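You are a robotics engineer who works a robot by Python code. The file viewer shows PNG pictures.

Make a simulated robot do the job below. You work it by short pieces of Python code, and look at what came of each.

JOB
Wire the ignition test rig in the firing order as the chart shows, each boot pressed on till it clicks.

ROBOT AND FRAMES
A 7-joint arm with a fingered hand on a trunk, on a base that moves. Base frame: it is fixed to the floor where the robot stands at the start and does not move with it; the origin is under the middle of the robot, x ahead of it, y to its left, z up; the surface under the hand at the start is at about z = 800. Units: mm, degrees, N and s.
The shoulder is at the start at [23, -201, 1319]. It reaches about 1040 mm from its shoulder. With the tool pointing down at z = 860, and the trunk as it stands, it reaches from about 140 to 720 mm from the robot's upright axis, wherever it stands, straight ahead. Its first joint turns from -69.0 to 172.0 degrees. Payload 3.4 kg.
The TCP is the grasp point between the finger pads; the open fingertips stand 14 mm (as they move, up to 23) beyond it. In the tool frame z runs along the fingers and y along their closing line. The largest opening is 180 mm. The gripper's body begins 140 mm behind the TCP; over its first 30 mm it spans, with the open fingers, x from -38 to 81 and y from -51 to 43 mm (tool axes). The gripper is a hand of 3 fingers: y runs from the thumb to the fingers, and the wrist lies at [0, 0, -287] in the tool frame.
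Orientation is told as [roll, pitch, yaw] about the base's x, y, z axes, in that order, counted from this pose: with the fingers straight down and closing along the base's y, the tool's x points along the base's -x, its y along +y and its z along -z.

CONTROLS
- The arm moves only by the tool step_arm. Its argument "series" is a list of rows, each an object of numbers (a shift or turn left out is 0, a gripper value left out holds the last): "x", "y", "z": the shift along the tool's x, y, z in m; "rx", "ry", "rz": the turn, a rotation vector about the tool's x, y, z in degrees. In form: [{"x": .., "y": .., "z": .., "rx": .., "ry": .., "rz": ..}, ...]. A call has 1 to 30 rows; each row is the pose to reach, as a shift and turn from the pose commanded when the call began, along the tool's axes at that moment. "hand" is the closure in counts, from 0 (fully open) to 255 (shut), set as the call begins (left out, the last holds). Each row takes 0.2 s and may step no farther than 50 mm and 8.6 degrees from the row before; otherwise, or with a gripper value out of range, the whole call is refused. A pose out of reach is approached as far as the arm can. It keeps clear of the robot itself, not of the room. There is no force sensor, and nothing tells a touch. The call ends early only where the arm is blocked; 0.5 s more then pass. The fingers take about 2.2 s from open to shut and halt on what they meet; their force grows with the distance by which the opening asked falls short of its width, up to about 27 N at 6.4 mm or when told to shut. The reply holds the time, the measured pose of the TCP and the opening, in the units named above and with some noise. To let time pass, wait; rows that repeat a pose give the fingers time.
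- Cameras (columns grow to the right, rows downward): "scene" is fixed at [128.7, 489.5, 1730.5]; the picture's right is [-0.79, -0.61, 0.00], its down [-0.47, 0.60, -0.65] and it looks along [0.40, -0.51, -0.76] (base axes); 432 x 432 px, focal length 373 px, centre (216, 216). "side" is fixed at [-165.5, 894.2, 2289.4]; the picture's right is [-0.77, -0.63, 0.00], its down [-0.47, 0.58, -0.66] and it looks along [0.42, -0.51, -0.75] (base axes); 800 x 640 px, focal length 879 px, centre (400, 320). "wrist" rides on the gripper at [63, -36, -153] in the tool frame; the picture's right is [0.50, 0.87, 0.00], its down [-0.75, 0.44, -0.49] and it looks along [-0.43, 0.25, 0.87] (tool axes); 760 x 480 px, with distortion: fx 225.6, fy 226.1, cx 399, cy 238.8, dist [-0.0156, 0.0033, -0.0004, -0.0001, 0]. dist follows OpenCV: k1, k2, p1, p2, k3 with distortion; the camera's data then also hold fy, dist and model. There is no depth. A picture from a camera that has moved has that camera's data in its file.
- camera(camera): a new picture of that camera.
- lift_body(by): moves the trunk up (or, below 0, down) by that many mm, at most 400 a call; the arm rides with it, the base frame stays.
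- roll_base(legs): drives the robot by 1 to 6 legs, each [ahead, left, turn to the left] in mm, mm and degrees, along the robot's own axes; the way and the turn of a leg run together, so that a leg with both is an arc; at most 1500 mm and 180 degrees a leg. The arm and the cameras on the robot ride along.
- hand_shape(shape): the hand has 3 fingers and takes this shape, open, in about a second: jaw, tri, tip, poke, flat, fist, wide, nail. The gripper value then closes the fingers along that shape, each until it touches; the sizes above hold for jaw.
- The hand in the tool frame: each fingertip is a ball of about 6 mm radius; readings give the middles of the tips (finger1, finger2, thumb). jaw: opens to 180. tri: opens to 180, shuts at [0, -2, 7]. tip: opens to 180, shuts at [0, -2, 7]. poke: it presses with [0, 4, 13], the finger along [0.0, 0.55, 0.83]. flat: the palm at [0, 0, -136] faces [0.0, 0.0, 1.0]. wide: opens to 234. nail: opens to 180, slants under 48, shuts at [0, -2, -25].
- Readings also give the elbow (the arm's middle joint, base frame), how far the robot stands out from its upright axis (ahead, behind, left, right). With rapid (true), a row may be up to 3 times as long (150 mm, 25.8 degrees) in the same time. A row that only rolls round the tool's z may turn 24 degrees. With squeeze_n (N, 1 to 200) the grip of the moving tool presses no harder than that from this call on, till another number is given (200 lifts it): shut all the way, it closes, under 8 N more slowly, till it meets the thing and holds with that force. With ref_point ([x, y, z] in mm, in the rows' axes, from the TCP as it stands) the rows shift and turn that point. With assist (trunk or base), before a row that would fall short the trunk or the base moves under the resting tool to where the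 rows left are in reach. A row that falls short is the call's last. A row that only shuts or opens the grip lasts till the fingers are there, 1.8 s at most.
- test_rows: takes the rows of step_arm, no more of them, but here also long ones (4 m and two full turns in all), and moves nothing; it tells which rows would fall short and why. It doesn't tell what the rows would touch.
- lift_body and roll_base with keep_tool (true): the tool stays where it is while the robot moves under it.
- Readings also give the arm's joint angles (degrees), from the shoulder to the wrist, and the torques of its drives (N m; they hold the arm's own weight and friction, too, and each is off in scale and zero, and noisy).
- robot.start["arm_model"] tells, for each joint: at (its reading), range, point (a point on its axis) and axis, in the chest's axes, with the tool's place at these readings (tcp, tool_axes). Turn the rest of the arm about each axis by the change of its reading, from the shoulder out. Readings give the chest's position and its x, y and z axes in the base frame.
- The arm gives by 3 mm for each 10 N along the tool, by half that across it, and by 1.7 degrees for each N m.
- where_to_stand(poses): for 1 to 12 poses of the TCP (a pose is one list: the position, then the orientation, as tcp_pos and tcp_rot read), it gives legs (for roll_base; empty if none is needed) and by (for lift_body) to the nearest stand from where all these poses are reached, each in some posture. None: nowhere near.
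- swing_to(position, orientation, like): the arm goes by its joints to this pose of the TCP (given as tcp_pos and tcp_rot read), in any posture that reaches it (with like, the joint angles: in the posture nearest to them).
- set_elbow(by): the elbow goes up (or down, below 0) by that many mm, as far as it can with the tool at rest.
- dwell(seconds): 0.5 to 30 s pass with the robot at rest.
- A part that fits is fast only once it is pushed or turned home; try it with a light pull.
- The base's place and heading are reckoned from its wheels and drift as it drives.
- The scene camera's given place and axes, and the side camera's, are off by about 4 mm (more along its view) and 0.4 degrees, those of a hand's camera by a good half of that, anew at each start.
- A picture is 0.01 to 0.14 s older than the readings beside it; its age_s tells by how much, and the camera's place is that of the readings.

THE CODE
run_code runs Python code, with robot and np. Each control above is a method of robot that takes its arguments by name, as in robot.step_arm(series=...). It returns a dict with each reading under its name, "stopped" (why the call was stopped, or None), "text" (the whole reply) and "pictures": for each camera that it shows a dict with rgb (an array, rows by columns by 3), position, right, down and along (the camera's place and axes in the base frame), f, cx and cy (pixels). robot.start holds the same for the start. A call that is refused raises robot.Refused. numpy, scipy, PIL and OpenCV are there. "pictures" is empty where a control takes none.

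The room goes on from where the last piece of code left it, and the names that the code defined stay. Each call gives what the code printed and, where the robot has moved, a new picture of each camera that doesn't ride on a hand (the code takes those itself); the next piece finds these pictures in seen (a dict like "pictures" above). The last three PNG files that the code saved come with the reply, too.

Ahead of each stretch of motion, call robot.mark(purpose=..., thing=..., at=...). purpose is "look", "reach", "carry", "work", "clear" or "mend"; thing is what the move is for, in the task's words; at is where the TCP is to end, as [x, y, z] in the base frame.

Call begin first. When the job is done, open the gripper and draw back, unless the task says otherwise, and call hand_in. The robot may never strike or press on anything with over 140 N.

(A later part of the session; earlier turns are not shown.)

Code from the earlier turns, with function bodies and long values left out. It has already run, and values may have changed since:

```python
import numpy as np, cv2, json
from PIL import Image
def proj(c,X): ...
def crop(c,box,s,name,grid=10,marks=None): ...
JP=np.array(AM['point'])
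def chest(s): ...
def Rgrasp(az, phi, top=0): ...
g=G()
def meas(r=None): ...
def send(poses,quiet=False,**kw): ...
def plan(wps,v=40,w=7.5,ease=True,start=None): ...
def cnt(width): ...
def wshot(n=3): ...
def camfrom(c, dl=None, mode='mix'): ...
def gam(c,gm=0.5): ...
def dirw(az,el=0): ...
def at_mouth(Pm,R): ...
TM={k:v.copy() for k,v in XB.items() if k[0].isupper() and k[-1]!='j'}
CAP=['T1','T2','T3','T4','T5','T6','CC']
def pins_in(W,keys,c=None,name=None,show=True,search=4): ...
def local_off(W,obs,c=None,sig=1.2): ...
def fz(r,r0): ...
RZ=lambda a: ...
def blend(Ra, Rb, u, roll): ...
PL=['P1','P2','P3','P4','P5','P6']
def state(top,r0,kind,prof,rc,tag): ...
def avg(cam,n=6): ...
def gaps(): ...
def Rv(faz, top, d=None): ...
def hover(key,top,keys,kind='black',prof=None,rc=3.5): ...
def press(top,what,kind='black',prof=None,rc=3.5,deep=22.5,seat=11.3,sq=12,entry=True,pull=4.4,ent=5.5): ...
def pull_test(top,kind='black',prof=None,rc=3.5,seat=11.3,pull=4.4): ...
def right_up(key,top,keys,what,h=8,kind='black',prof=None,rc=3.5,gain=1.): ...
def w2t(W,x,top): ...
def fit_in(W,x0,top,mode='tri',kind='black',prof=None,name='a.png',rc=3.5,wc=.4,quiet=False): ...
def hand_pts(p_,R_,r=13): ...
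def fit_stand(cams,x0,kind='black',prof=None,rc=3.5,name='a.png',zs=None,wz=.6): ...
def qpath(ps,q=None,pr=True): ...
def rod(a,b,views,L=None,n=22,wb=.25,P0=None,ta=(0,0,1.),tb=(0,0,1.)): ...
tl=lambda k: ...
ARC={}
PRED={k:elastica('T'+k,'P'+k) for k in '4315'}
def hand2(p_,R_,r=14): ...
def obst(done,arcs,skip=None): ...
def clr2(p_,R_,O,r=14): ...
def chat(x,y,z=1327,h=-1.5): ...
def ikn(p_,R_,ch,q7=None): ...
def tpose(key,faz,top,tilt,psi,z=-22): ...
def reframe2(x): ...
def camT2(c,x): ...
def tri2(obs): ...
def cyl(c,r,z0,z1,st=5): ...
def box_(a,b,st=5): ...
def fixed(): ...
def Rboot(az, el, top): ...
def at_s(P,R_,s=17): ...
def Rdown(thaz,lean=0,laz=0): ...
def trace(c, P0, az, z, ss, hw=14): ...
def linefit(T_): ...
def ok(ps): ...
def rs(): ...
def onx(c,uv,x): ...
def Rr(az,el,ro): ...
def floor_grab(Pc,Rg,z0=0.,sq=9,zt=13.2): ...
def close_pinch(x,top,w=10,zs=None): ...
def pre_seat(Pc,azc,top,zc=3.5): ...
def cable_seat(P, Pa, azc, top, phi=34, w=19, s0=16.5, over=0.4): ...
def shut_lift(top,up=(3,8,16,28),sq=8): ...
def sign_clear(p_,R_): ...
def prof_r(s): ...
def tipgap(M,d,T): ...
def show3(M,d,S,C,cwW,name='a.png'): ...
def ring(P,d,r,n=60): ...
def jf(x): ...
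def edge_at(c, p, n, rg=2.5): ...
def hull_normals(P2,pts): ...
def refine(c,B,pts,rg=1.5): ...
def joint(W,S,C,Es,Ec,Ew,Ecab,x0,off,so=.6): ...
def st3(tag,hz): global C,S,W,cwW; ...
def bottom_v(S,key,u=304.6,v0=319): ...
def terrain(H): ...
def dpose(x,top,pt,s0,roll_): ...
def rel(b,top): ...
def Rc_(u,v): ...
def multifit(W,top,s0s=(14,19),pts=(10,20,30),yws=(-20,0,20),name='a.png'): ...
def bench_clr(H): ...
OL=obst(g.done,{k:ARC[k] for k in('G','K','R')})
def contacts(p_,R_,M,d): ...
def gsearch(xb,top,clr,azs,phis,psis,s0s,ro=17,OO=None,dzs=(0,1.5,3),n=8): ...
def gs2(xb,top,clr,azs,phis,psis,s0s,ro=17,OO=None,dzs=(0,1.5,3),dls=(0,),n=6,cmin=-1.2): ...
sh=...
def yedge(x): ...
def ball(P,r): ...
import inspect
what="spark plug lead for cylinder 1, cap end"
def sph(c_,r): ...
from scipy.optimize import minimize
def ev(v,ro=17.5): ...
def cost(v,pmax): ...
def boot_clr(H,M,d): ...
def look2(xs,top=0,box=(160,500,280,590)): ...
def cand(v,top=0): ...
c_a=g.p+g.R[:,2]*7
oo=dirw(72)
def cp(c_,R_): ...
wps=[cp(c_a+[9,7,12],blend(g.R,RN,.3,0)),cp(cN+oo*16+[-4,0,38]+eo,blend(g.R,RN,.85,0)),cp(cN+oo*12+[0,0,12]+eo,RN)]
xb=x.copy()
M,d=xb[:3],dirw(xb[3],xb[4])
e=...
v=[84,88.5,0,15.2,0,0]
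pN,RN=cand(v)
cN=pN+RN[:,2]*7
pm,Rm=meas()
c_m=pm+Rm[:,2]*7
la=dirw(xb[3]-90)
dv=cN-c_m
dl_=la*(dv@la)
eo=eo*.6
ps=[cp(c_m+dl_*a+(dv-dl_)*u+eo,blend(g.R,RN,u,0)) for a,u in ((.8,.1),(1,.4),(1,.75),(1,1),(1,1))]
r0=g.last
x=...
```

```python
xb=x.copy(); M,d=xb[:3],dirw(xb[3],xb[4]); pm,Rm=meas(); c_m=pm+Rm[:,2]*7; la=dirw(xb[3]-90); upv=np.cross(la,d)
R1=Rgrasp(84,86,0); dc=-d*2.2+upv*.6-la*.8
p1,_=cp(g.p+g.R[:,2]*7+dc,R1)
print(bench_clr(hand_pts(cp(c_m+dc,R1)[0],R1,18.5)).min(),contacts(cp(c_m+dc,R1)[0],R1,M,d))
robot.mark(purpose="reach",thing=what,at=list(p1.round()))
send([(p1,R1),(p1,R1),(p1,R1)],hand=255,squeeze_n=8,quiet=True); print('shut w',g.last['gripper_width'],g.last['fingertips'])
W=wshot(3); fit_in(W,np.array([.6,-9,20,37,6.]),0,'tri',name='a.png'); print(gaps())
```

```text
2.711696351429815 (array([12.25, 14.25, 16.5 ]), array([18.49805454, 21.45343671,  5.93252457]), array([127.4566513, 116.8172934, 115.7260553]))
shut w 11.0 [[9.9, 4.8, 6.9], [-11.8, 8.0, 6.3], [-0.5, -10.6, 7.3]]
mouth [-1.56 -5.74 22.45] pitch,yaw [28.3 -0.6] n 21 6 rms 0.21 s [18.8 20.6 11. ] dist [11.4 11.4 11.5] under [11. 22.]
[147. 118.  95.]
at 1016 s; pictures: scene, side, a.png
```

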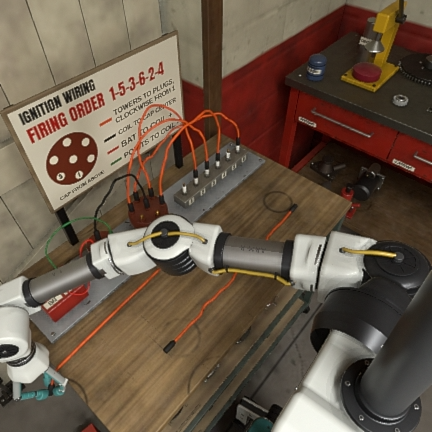

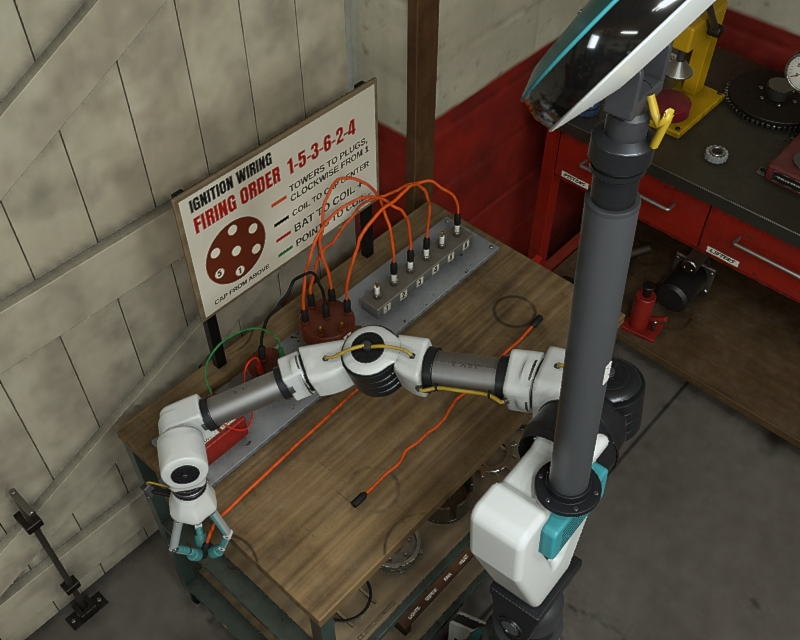

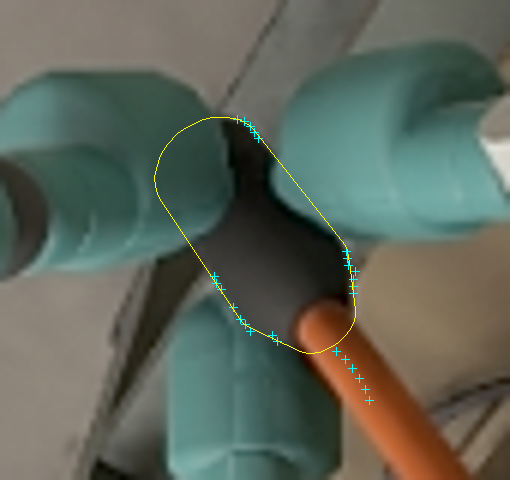

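```python
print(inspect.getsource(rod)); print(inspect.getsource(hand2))
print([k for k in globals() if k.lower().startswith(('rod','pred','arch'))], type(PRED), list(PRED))
OT=obst(g.done,dict(ARC,D=PRED['4']),skip='T1')
for faz in range(70,170,10):
    R_=Rv(faz,0); p_=TM['T1']-[0,0,11.3]-R_@g.M
    print(faz,clr2(p_,R_,OT,14)[:4],round(np.linalg.norm(p_-287*R_[:,2]-sh)))
```

```text
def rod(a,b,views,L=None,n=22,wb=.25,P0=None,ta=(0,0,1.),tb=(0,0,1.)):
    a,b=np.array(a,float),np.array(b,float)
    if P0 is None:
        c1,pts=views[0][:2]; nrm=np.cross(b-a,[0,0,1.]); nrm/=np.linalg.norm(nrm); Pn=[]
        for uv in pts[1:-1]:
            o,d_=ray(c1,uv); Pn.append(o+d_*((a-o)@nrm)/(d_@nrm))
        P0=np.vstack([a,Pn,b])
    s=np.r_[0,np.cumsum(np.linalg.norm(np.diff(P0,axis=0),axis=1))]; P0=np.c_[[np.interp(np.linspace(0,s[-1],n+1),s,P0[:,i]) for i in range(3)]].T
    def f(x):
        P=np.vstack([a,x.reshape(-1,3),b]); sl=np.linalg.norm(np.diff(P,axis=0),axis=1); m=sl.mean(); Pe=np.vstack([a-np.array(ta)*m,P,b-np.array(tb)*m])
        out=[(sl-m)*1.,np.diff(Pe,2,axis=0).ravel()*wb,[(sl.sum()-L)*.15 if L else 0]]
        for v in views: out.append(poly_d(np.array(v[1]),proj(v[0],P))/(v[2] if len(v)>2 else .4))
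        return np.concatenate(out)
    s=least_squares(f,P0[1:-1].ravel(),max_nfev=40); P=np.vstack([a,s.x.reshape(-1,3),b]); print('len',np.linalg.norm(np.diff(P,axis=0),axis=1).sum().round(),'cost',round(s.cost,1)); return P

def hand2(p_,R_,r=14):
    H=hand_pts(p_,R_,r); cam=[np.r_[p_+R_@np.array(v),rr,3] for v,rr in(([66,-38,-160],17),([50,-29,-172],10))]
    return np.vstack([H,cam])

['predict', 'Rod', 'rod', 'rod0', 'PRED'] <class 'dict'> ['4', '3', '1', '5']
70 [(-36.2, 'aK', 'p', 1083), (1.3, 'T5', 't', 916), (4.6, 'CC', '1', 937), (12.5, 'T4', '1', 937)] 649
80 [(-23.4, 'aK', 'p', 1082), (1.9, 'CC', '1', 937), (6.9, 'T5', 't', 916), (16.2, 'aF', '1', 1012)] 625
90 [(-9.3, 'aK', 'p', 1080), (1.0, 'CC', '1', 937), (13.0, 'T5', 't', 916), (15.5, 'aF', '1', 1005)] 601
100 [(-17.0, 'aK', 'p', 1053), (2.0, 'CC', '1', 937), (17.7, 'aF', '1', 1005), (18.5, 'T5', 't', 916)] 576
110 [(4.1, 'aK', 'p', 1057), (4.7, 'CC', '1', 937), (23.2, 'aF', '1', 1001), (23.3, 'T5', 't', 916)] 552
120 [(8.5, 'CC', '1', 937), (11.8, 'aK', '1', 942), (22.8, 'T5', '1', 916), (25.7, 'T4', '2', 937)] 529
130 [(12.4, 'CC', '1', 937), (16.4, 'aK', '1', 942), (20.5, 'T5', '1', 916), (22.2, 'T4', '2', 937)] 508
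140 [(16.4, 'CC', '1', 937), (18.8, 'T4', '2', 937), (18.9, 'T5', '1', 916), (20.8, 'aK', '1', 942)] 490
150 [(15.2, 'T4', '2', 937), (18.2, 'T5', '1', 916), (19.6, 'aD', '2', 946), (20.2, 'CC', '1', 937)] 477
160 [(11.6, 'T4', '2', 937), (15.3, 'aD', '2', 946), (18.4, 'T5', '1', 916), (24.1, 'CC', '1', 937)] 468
at 1016 s; pictures: none, as the robot has not moved
```

```python
c_a=g.p+g.R[:,2]*7; R1=Rgrasp(84,80,0)
wps=[cp(c_a+[0,3,30],g.R),cp([632,478,830],g.R),cp([608,430,850],R1),cp([590,340,850],R1)]
ps=plan(wps,22,6)
print([round(float(bench_clr(hand_pts(p_-[0,0,2.4],R_,13)).min())) for p_,R_ in ps],[terrain(hand_pts(p_,R_,13))[1][0] for p_,R_ in ps[-3:]])
print([clr2(p_,R_,OL,13)[0] for p_,R_ in ps[::2]])
if ok(ps):
    robot.mark(purpose="carry",thing=what,at=list((TM['T1']+[0,0,30]).round()))
    send(ps,quiet=True); W=wshot(3); fit_in(W,g.bx,0,'tri',name='a.png'); print(gaps(),g.last['gripper_width'])
    S=avg('side',4); crop(gam(S,.8),(120,240,620,600),3,'b.png',grid=0)
```

```text
[9, 16, 24, 36, 39, 39, 41, 41, 41, 41, 41, 41, 41] [78.9, 78.7, 78.5]
[(136.6, 'BAT', '1', 876), (134.2, 'BAT', '1', 885), (131.3, 'BAT', '1', 906), (114.9, 'aR', '1', 915), (90.9, 'aR', '1', 903), (68.4, 'aR', '1', 900), (61.9, 'aR', '1', 900)]
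mouth [-2.3  -3.09 22.32] pitch,yaw [17.3 -2.7] n 27 6 rms 0.22 s [17.4 18.1 12.2] dist [11.1 11.1 11.7] under [32. 20.]
[128. 125. 107.] 11.8
at 1022 s; pictures: scene, side, a.png, b.png
```

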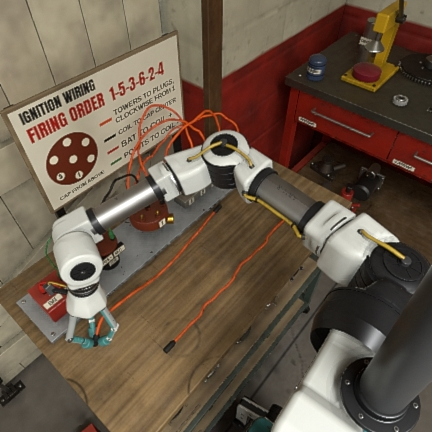

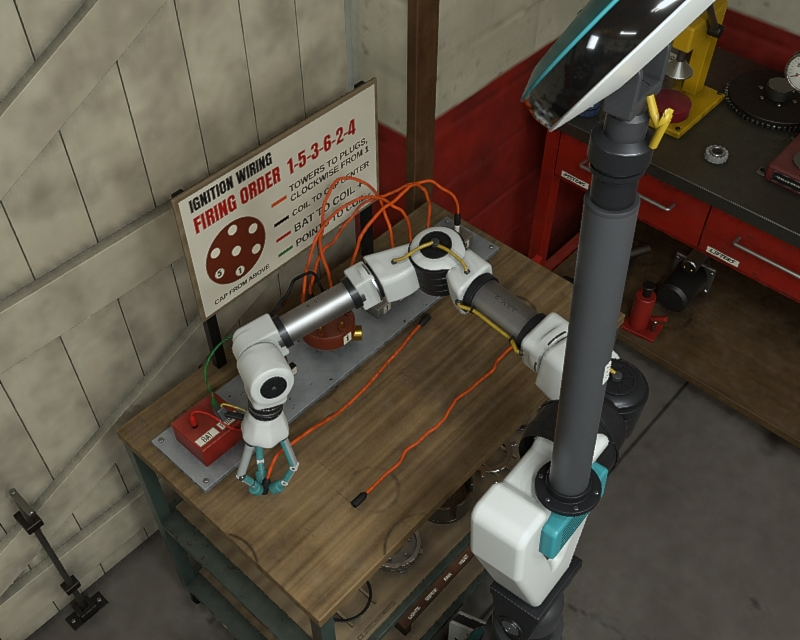

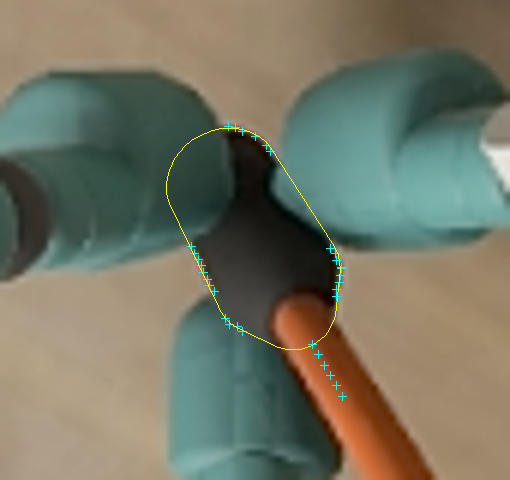

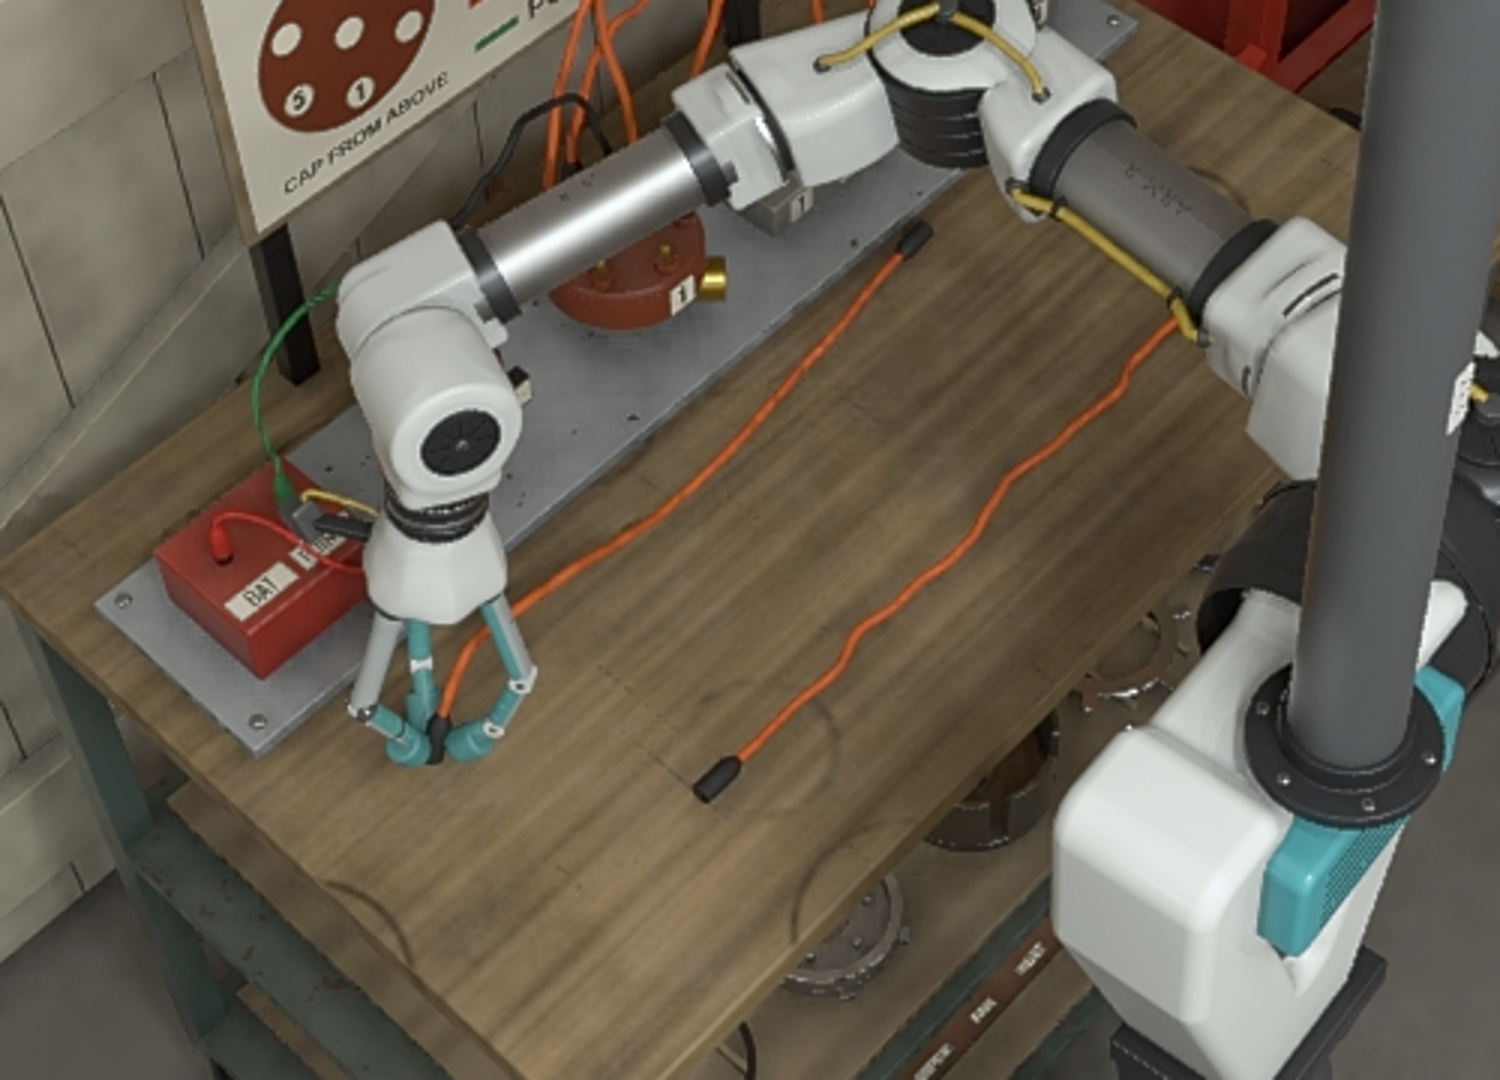

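```python
robot.mark(purpose="carry",thing=what,at=list((g.p+[0,0,100]).round()))
r=robot.lift_body(by=100); g.last=r; print(r['stopped'],meas()[0],g.p)
W=rs(); ch=chest(g.last); sh=ch[0]+ch[1]@JP[1]; print(sh.round(),g.p.round(1),g.last['joint angles'],g.last['elbow'])
fit_in(W,g.bx,0,'tri',name='a.png'); print(gaps(),g.last['gripper_width'])
for faz in range(110,190,10):
    R_=Rv(faz,0); p_=TM['T1']-[0,0,11.3]-R_@g.M
    print(faz,clr2(p_,R_,OT,14)[:4],round(np.linalg.norm(p_-287*R_[:,2]-sh)))
```

```text
None [590.1 338.3 955.6] [589.87294176 338.7911216  856.89365427]
[  70.   60. 1303.] [590.  339.1 956. ] [86.6, 14.9, -94.2, 79.3, -89.0, 75.2, -23.6] [444.2, -36.6, 1277.0]
mouth [-3.5  -3.94 22.86] pitch,yaw [20.4 -5.5] n 29 6 rms 0.18 s [19.  18.8 14.1] dist [11.2 10.7 10.4] under [36. 13.]
[131. 131.  98.] 12.2
110 [(1.8, 'aK', 'p', 1078), (4.1, 'CC', '1', 937), (24.3, 'T5', 't', 916), (25.2, 'aF', '1', 1009)] 563
120 [(7.1, 'CC', '1', 937), (9.9, 'aK', '1', 946), (23.0, 'T4', '2', 934), (24.7, 'T5', '1', 916)] 549
130 [(10.7, 'CC', '1', 937), (14.1, 'aK', '1', 946), (19.3, 'T4', '2', 934), (22.1, 'T5', '1', 916)] 537
140 [(14.7, 'CC', '1', 937), (15.4, 'T4', '2', 937), (18.7, 'aK', '1', 942), (20.0, 'aD', '2', 942)] 529
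150 [(10.9, 'T4', '2', 937), (15.3, 'aD', '2', 942), (18.5, 'CC', '1', 937), (19.1, 'T5', '1', 916)] 524
160 [(6.6, 'T4', '2', 937), (10.8, 'aD', '2', 946), (18.9, 'T5', '1', 916), (22.3, 'CC', '1', 937)] 524
170 [(3.0, 'T4', '2', 937), (5.5, 'aD', '2', 950), (19.7, 'T5', '1', 916), (26.1, 'CC', '1', 937)] 527
180 [(-0.3, 'aD', '2', 954), (0.3, 'T4', '2', 937), (21.3, 'T5', '1', 916), (22.9, 'CC', '2', 934)] 533
at 1024 s; pictures: scene, side, a.png
```

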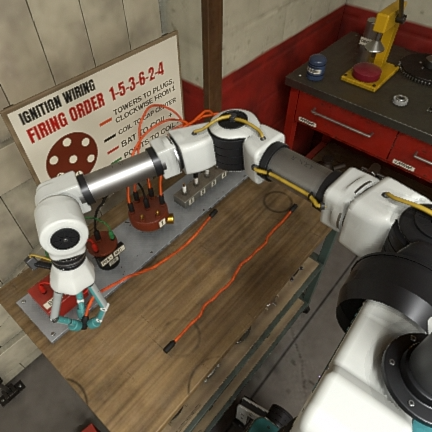

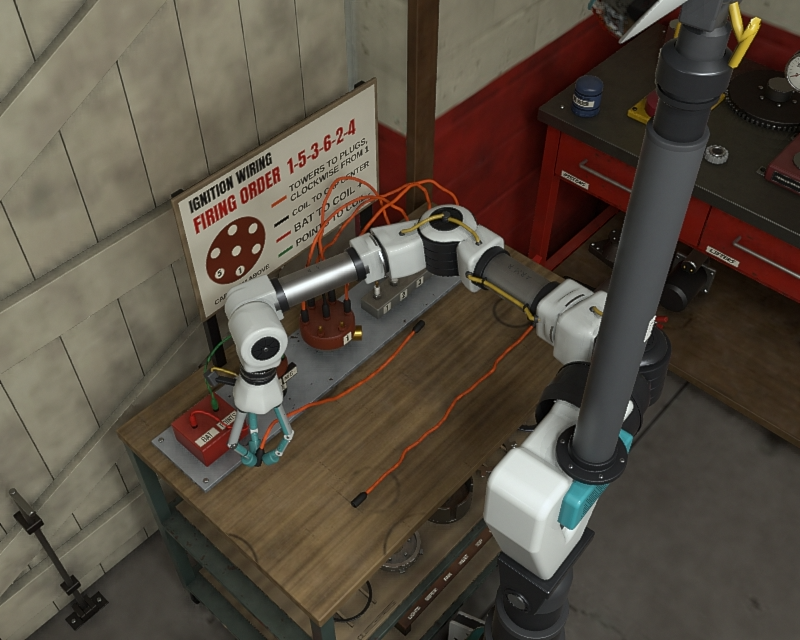

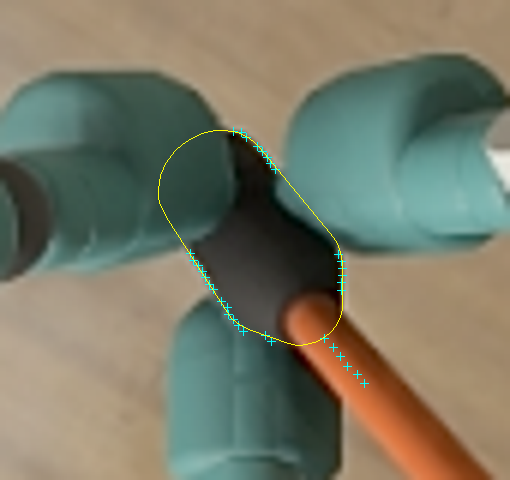

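```python
RT=Rv(135,0); R_a=blend(g.R,RT,(.45,.12),0); R_b=blend(g.R,RT,(.8,.35),0)
wps=[at_mouth([585,230,938],R_a),at_mouth([592,110,942],R_b)]
ps=plan(wps,26,6); OA=dict(OT); OA.update(OL)
print([clr2(p_,R_,OA,13)[0] for p_,R_ in ps[::2]]); qpath(ps,pr=True)
if ok(ps):
    robot.mark(purpose="carry",thing=what,at=list((TM['T1']+[0,0,30]).round()))
    send(ps,quiet=True); W=wshot(3); fit_in(W,g.bx,0,'tri',name='a.png'); print(gaps(),g.last['gripper_width'])
    S=avg('side',4); crop(gam(S,.8),(220,160,620,480),3,'b.png',grid=0); Image.fromarray(gam(W,.8)['rgb'].astype(np.uint8)).resize((1520,960)).save('c.png')
```

```text
[(102.5, 'aR', '1', 900), (97.6, 'aR', '1', 902), (92.4, 'aR', '1', 924), (97.6, 'aR', '1', 929), (92.9, 'aK', '1', 1066), (89.0, 'aK', '1', 1075)]
[[  87   17  -95   81  -90   75  -24    0]
 [  88   20  -95   85  -92   76  -24    0]
 [  90   22  -96   88  -93   76  -24    0]
 [  91   25  -97   92  -95   77  -24    0]
 [  92   27  -98   94  -97   77  -24    0]
 [  93   30  -99   97  -99   77  -27    0]
 [  94   32 -100   99 -100   78  -29    0]
 [  94   35 -101  101 -102   78  -32    0]
 [  95   37 -102  103 -103   78  -35    0]
 [  96   39 -103  103 -104   78  -37    0]
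 [  96   39 -103  104 -105   78  -38    0]] [  96   39 -103  104 -105   78  -38    0]
mouth [-4.42 -4.16 24.37] pitch,yaw [18.5 -7.5] n 29 6 rms 0.16 s [21.5 19.9 16.2] dist [10.8 10.8 11.3] under [46.  8.]
[126. 133. 101.] 12.0
at 1030 s; pictures: scene, side, a.png, b.png, c.png
```

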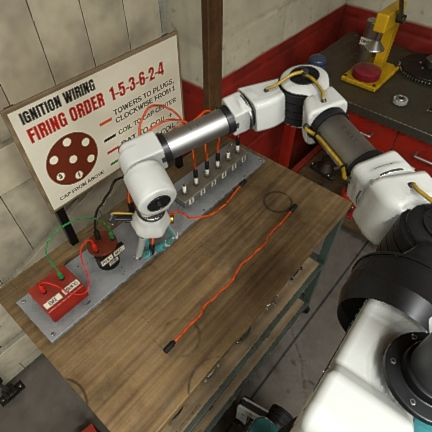

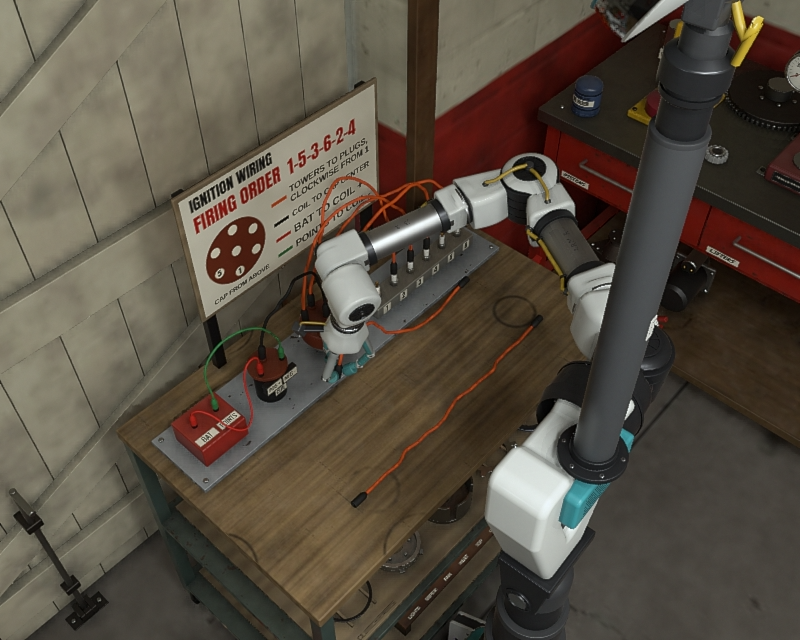

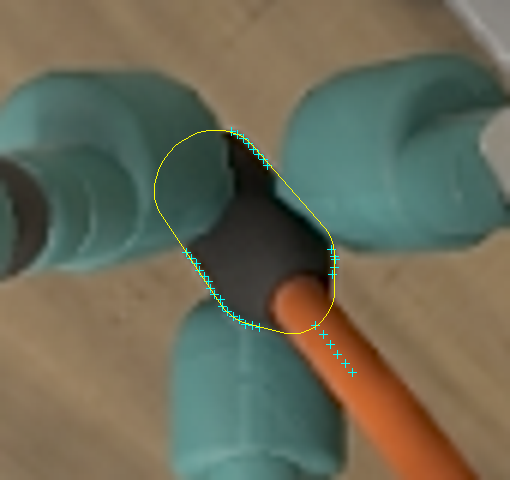

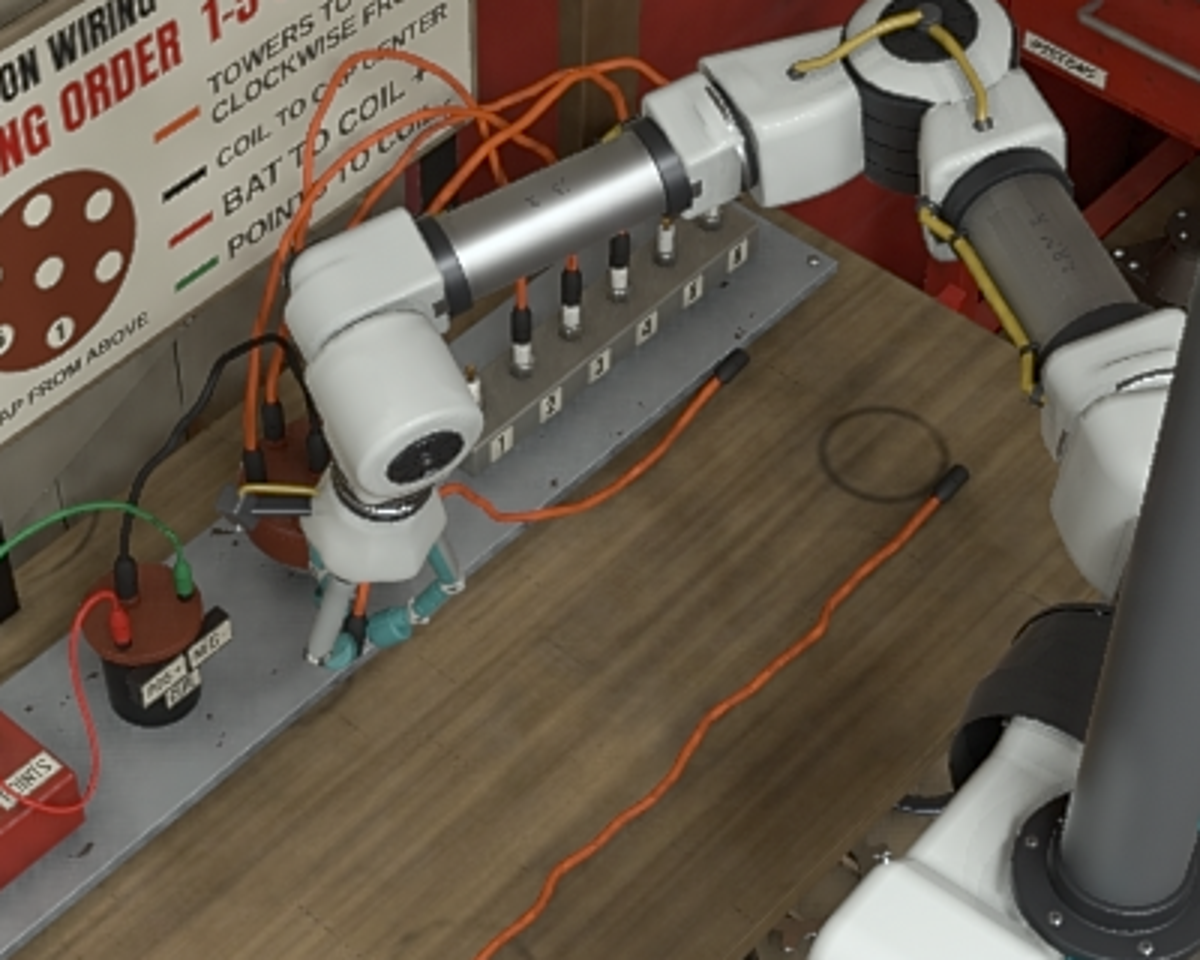

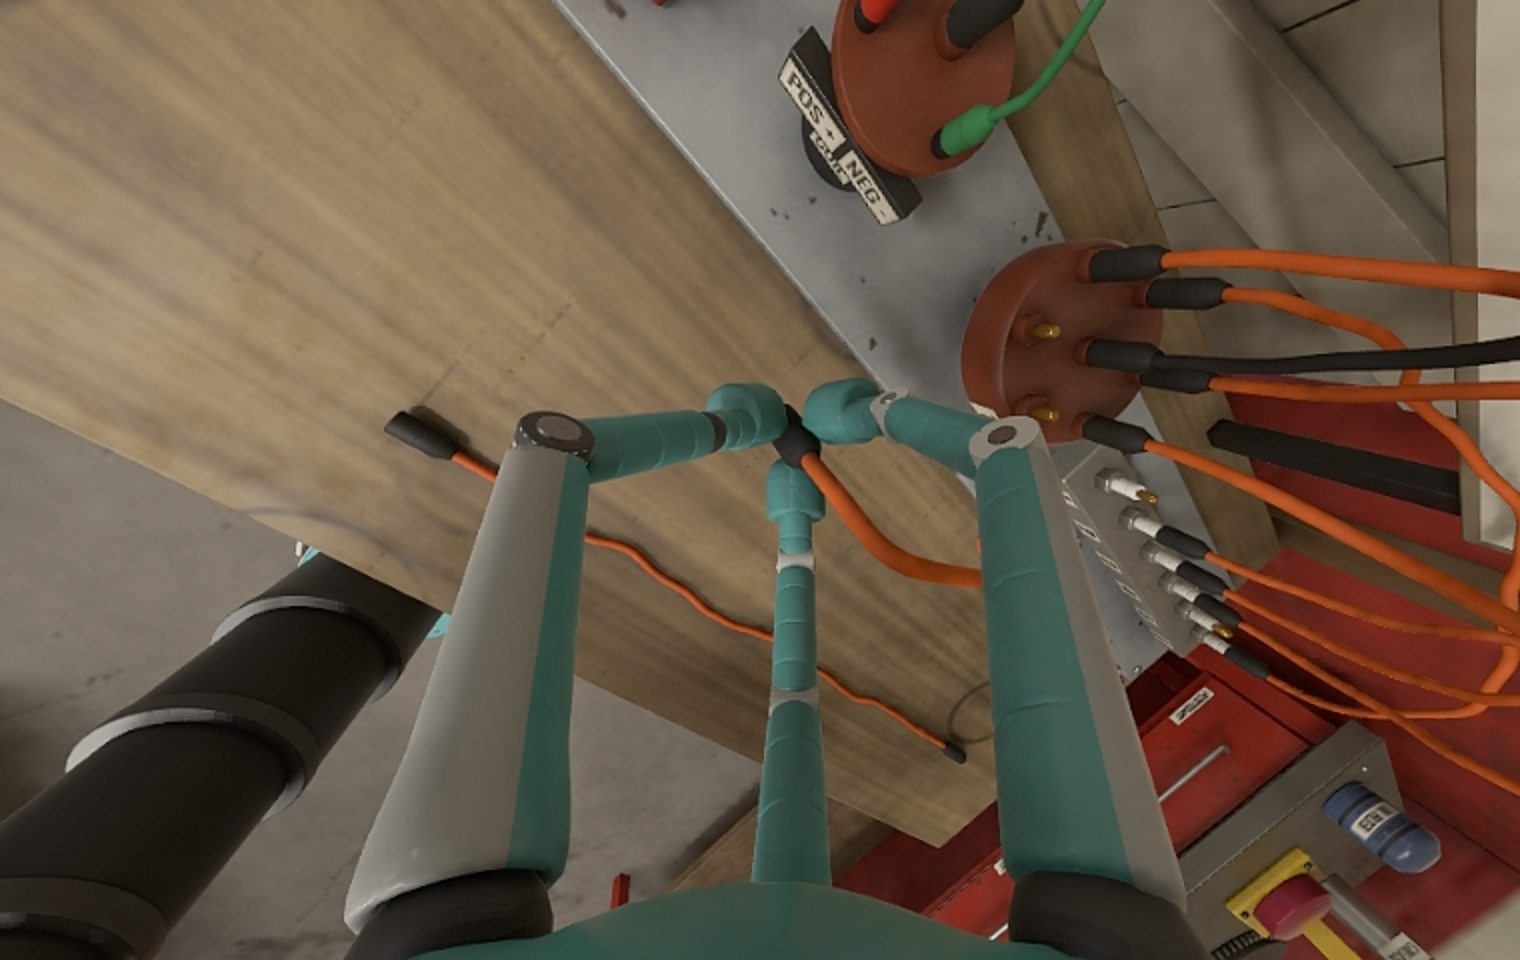

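```python
RT=Rv(135,0); T=TM['T1']
wps=[at_mouth([630,28,944],blend(g.R,RT,(.8,.7),0)),at_mouth(T+[-14,9,23],RT),at_mouth(T+[0,0,19],RT)]
ps=plan(wps,22,6)
print([clr2(p_,R_,OA,13)[0] for p_,R_ in ps]); qpath(ps,pr=False)
if ok(ps):
    robot.mark(purpose="carry",thing=what,at=list(ps[-1][0].round()))
    send(ps,quiet=True); W=wshot(3); multifit(W,0,(19,23),(12,22),(-10,0)); print(gaps(),g.last['gripper_width'])
    c=camfrom(W); obs,ims=pins_in(W,['T1','T5','P1','P5'],c,search=9)
    crop(gam(W,.85),(280,100,560,340),4,'b.png',grid=0,marks=proj(c,[TM[k] for k in CAP+PL]))
```

```text
[(85.0, 'aK', '1', 1075), (77.2, 'aK', '1', 1078), (70.5, 'aK', '1', 1078), (64.9, 'aK', '1', 1080), (60.8, 'aK', '1', 1082), (52.5, 'aK', '1', 1071), (39.2, 'aK', '1', 1066), (24.7, 'aK', '1', 1058), (15.7, 'aK', '1', 1052), (11.6, 'aK', '1', 1052)]
[(20, [-3.9, -4.1, 25.9, 17.2, -3.1]), (19, [-3.9, -4.1, 26.0, 17.0, -3.1]), (19, [-3.9, -4.1, 25.9, 17.1, -3.1])]
mouth [-3.95 -4.1  25.98] pitch,yaw [17.  -3.1] n 23 6 rms 0.13 s [23.2 21.2 16.5] dist [11.  10.9 11.1] under [30. 19.]
[130. 134.  96.] 13.3
  T5 [ 1.77 -2.99] 0.89 -0.3;
at 1033 s; pictures: scene, side, a.png, b.png
```

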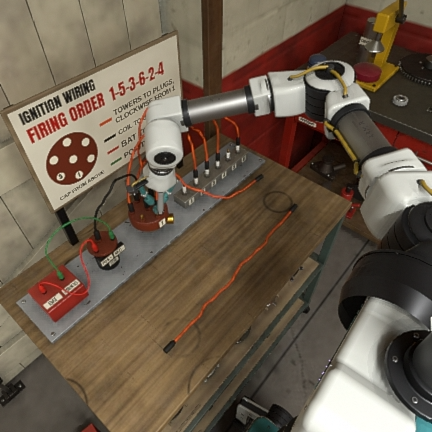

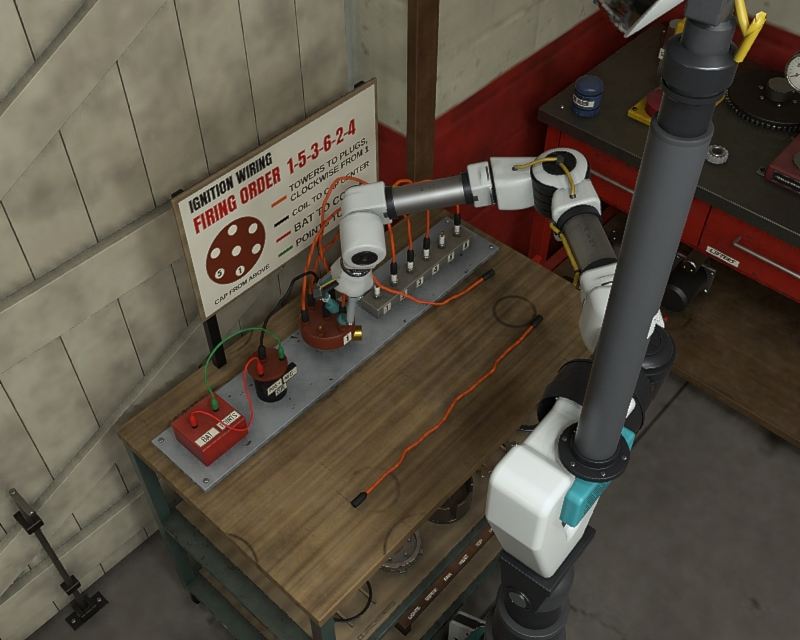

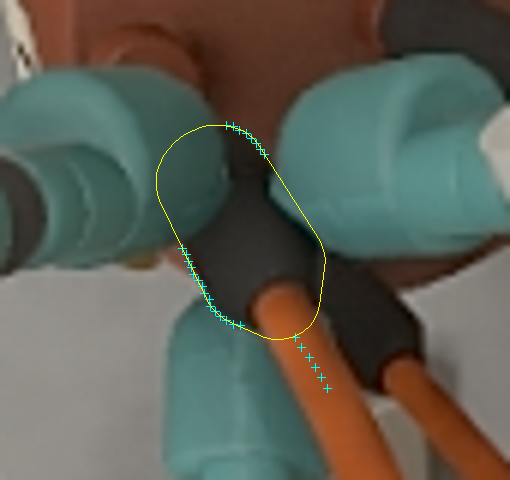

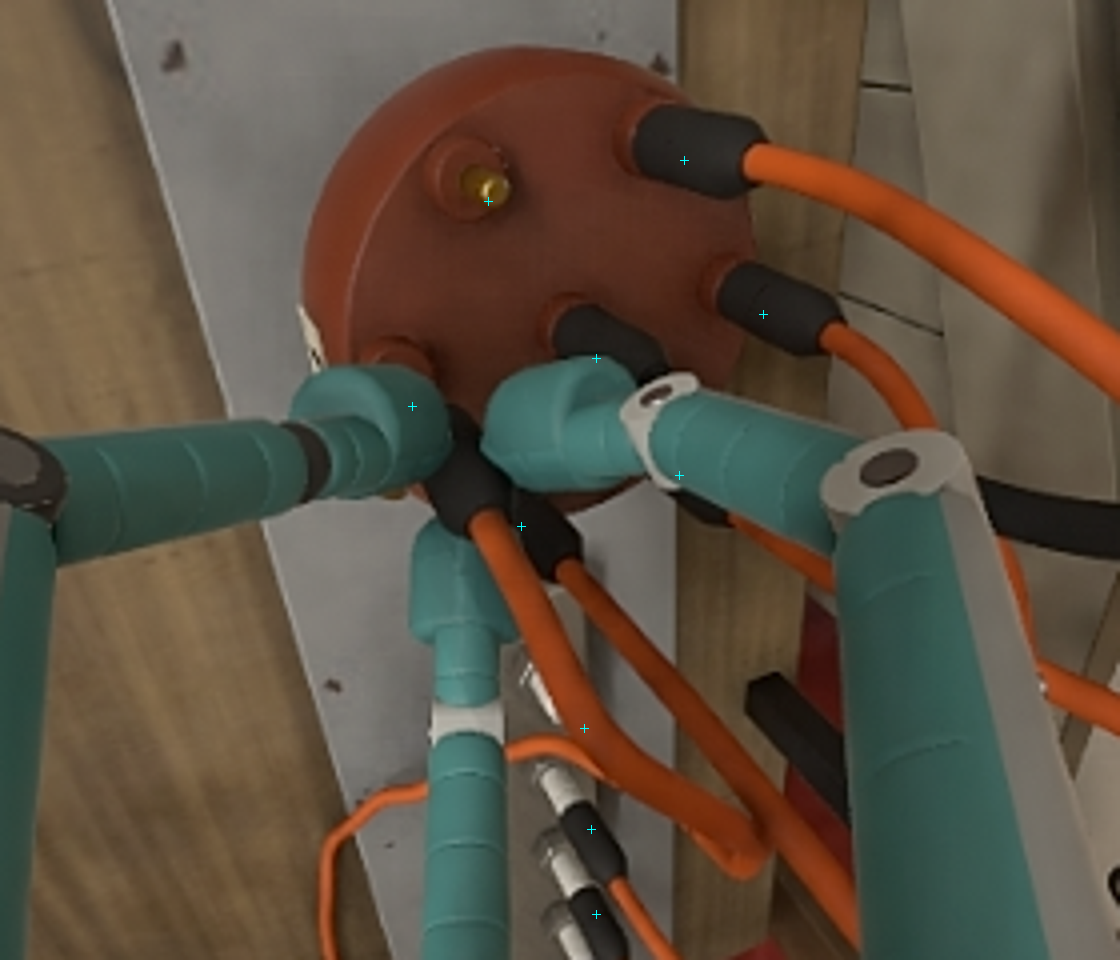

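```python
hover('T1',0,CAP); W=g.W; c=camfrom(W); obs,_=pins_in(W,['T5'],c,search=7)
print(local_off(W,obs,c,sig=np.array([3,3,.8])).round(2),local_off(W,obs,c,sig=2).round(2), 'err',(W['tp']-W['cp']).round(1))
```

```text
mouth [-3.95 -4.06 26.01] pitch,yaw [16.9 -3.2] n 22 6 rms 0.13 s [23.2 21.2 16.6] dist [11.  11.  11.1] under [30. 19.]
  T5 [ 1.79 -2.97] 0.86 -0.33;
off [1.96 1.79 0.1 ] mouth-target [-1.04 -2.56 16.61] axis [ 0.073  0.036 -0.997] gaps [130. 134.  96.] w 13.3
  T5 [ 1.79 -2.97] 0.86 -0.33;
[2.   1.78 0.01] [1.96 1.79 0.1 ] err [-0.  -1.6 -1.7]
at 1033 s; pictures: h.png
```

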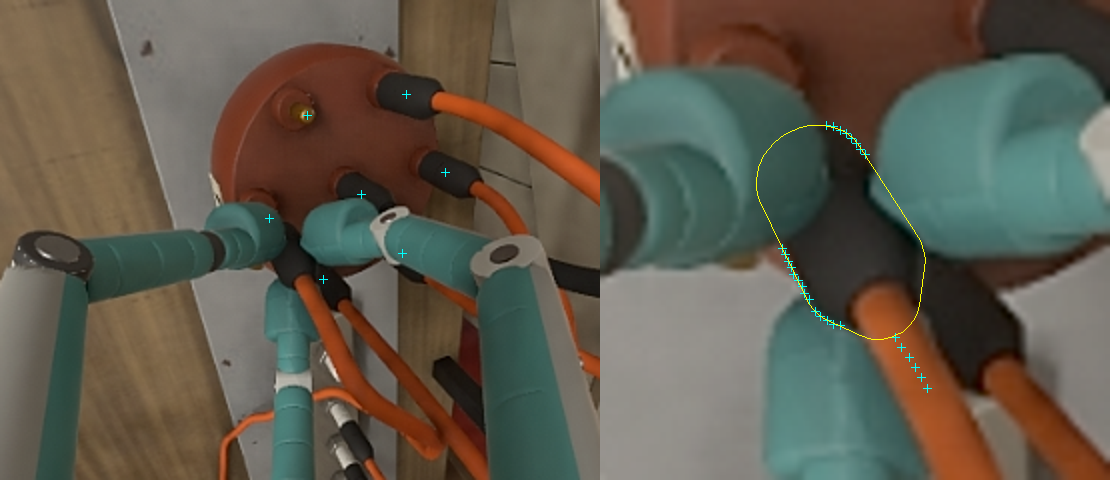

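```python
t=right_up('T1',0,CAP,what,8); W=g.W2; c=camfrom(W); obs,_=pins_in(W,['T5'],c,search=7)
g.tgt=TM['T1']+local_off(W,obs,c,sig=np.array([3,3,.8])); print('tilt',round(t,1),'off',(g.tgt-TM['T1']).round(2),'mouth-target',(g.mo-g.tgt).round(2),g.rms)
if t<5 and np.linalg.norm((g.mo-g.tgt)[:2])<2.5 and g.rms<.3 and obs:
    okk=press(0,what); print(okk)
```

```text
spin 0 clear (9.9, 'f1', 'CC')
mouth [-3.91 -3.68 26.73] pitch,yaw [15.1 -3.2] n 19 6 rms 0.2 s [21.7 21.6 17.5] dist [11.2 11.1 11.1] under [33. 18.]
  T5 [ 2.56 -1.23] 0.97 -0.19;
tgt off [1.96 1.79 0.1 ] mouth-target [0.44 0.63 7.35] axis [ 0.026 -0.016 -1.   ]
gaps [129. 134.  98.]
  T5 [ 2.56 -1.23] 0.97 -0.19;
tilt 1.7 off [2.21 0.31 0.03] mouth-target [0.2  2.11 7.42] 0.20102573804703255
in err [-0.7  0.2  1. ] F [-0.7  0.6  4.6] mouth [-1.   1.  -0.9] M [-3.4 -3.9 23.9] [16. -4.] w 13.9 rms 0.19 20
home err [-1.4  1.1  7.5] F [-3.4  0.7 14.8] mouth [ -1.5   1.5 -10.1] M [-3.5 -3.2 22.8] [16. -3.] w 14.3 rms 0.32 22
NOT HOME?
False
at 1038 s; pictures: scene, side, b.png, a.png
```

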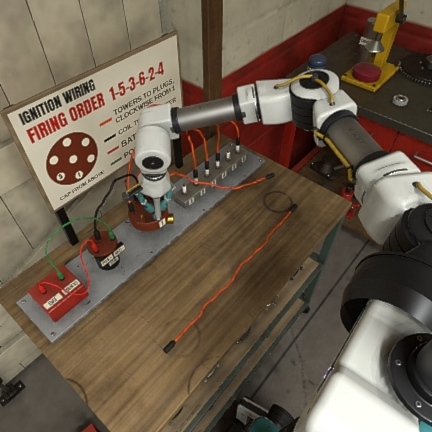

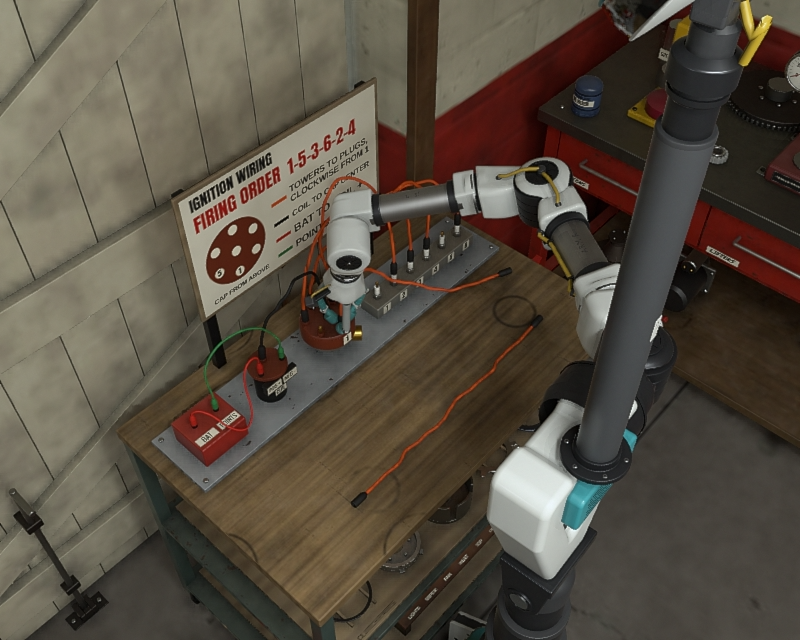

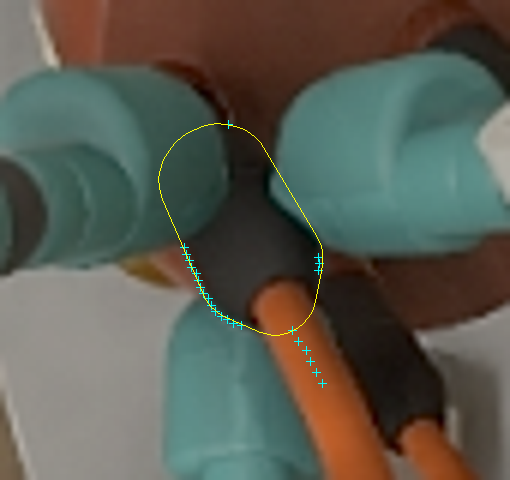

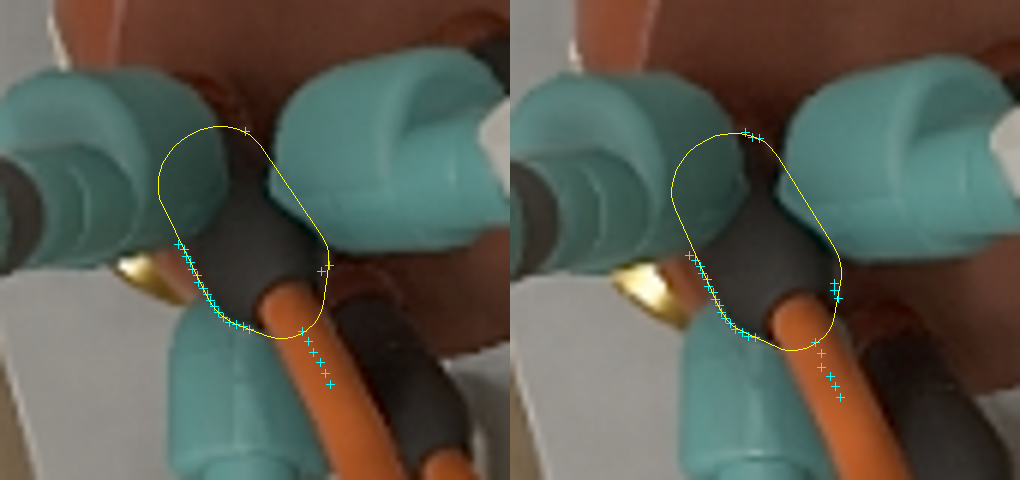

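```python
robot.mark(purpose="work",thing=what,at=list((g.pA-[0,0,11]).round()))
print(pull_test(0)); print(g.n0)
```

```text
pull err [-0.3  0.8 -2.9] F [-1.2  1.8 -2.9] mouth [ -0.6   1.7 -10.5] M [-3.4 -4.2 25. ] [16. -2.] w 14.0 rms 0.19 20
False
15.966965758758647
at 1039 s; pictures: scene, side, a.png
```

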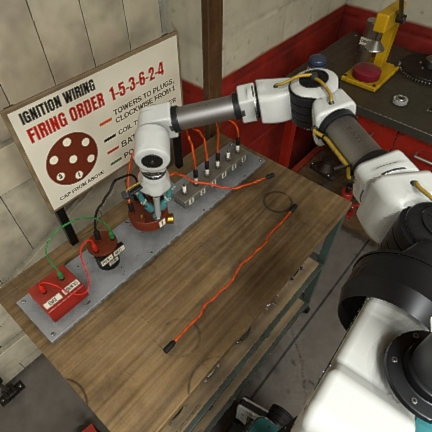

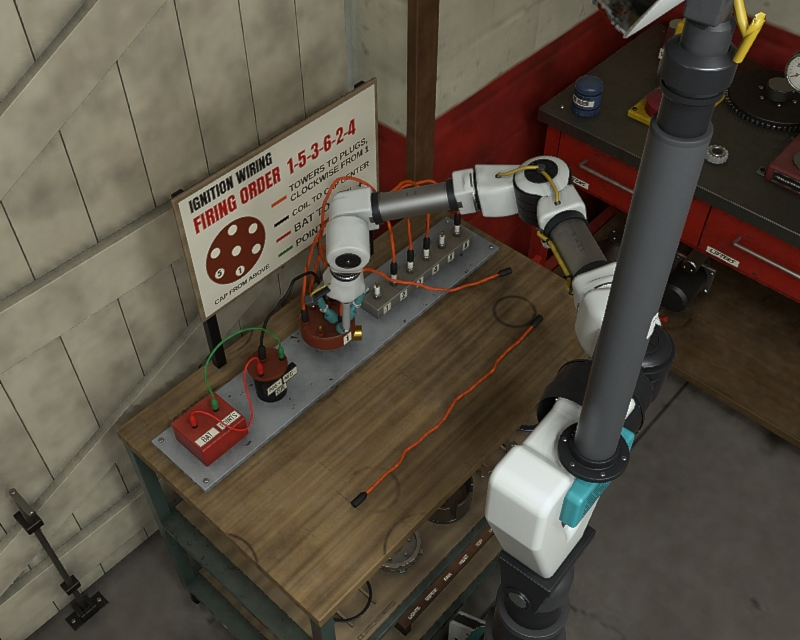

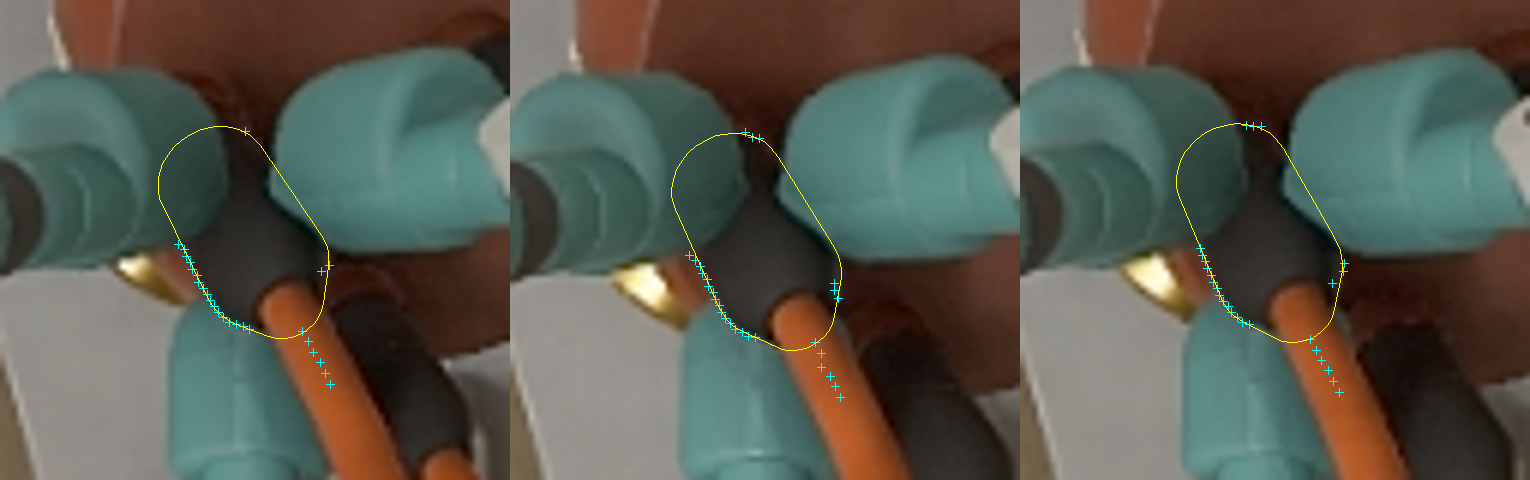

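```python
send([(g.p+[0,0,2.6],g.RA)],quiet=True); F,mo=state(0,g.r0,'black',None,3.5,'pull'); Image.fromarray(np.hstack(g.ims[-3:])).save('a.png')
S=avg('side',5); crop(gam(S,.8),(290,180,560,360),5,'b.png',grid=20)
```

```text
pull err [-0.3  0.5 -5. ] F [-0.6  2.7 -6.6] mouth [ -1.2   2.4 -11.7] M [-3.1 -5.7 26.4] [18. -1.] w 13.4 rms 0.25 20
at 1040 s; pictures: scene, side, a.png, b.png
```

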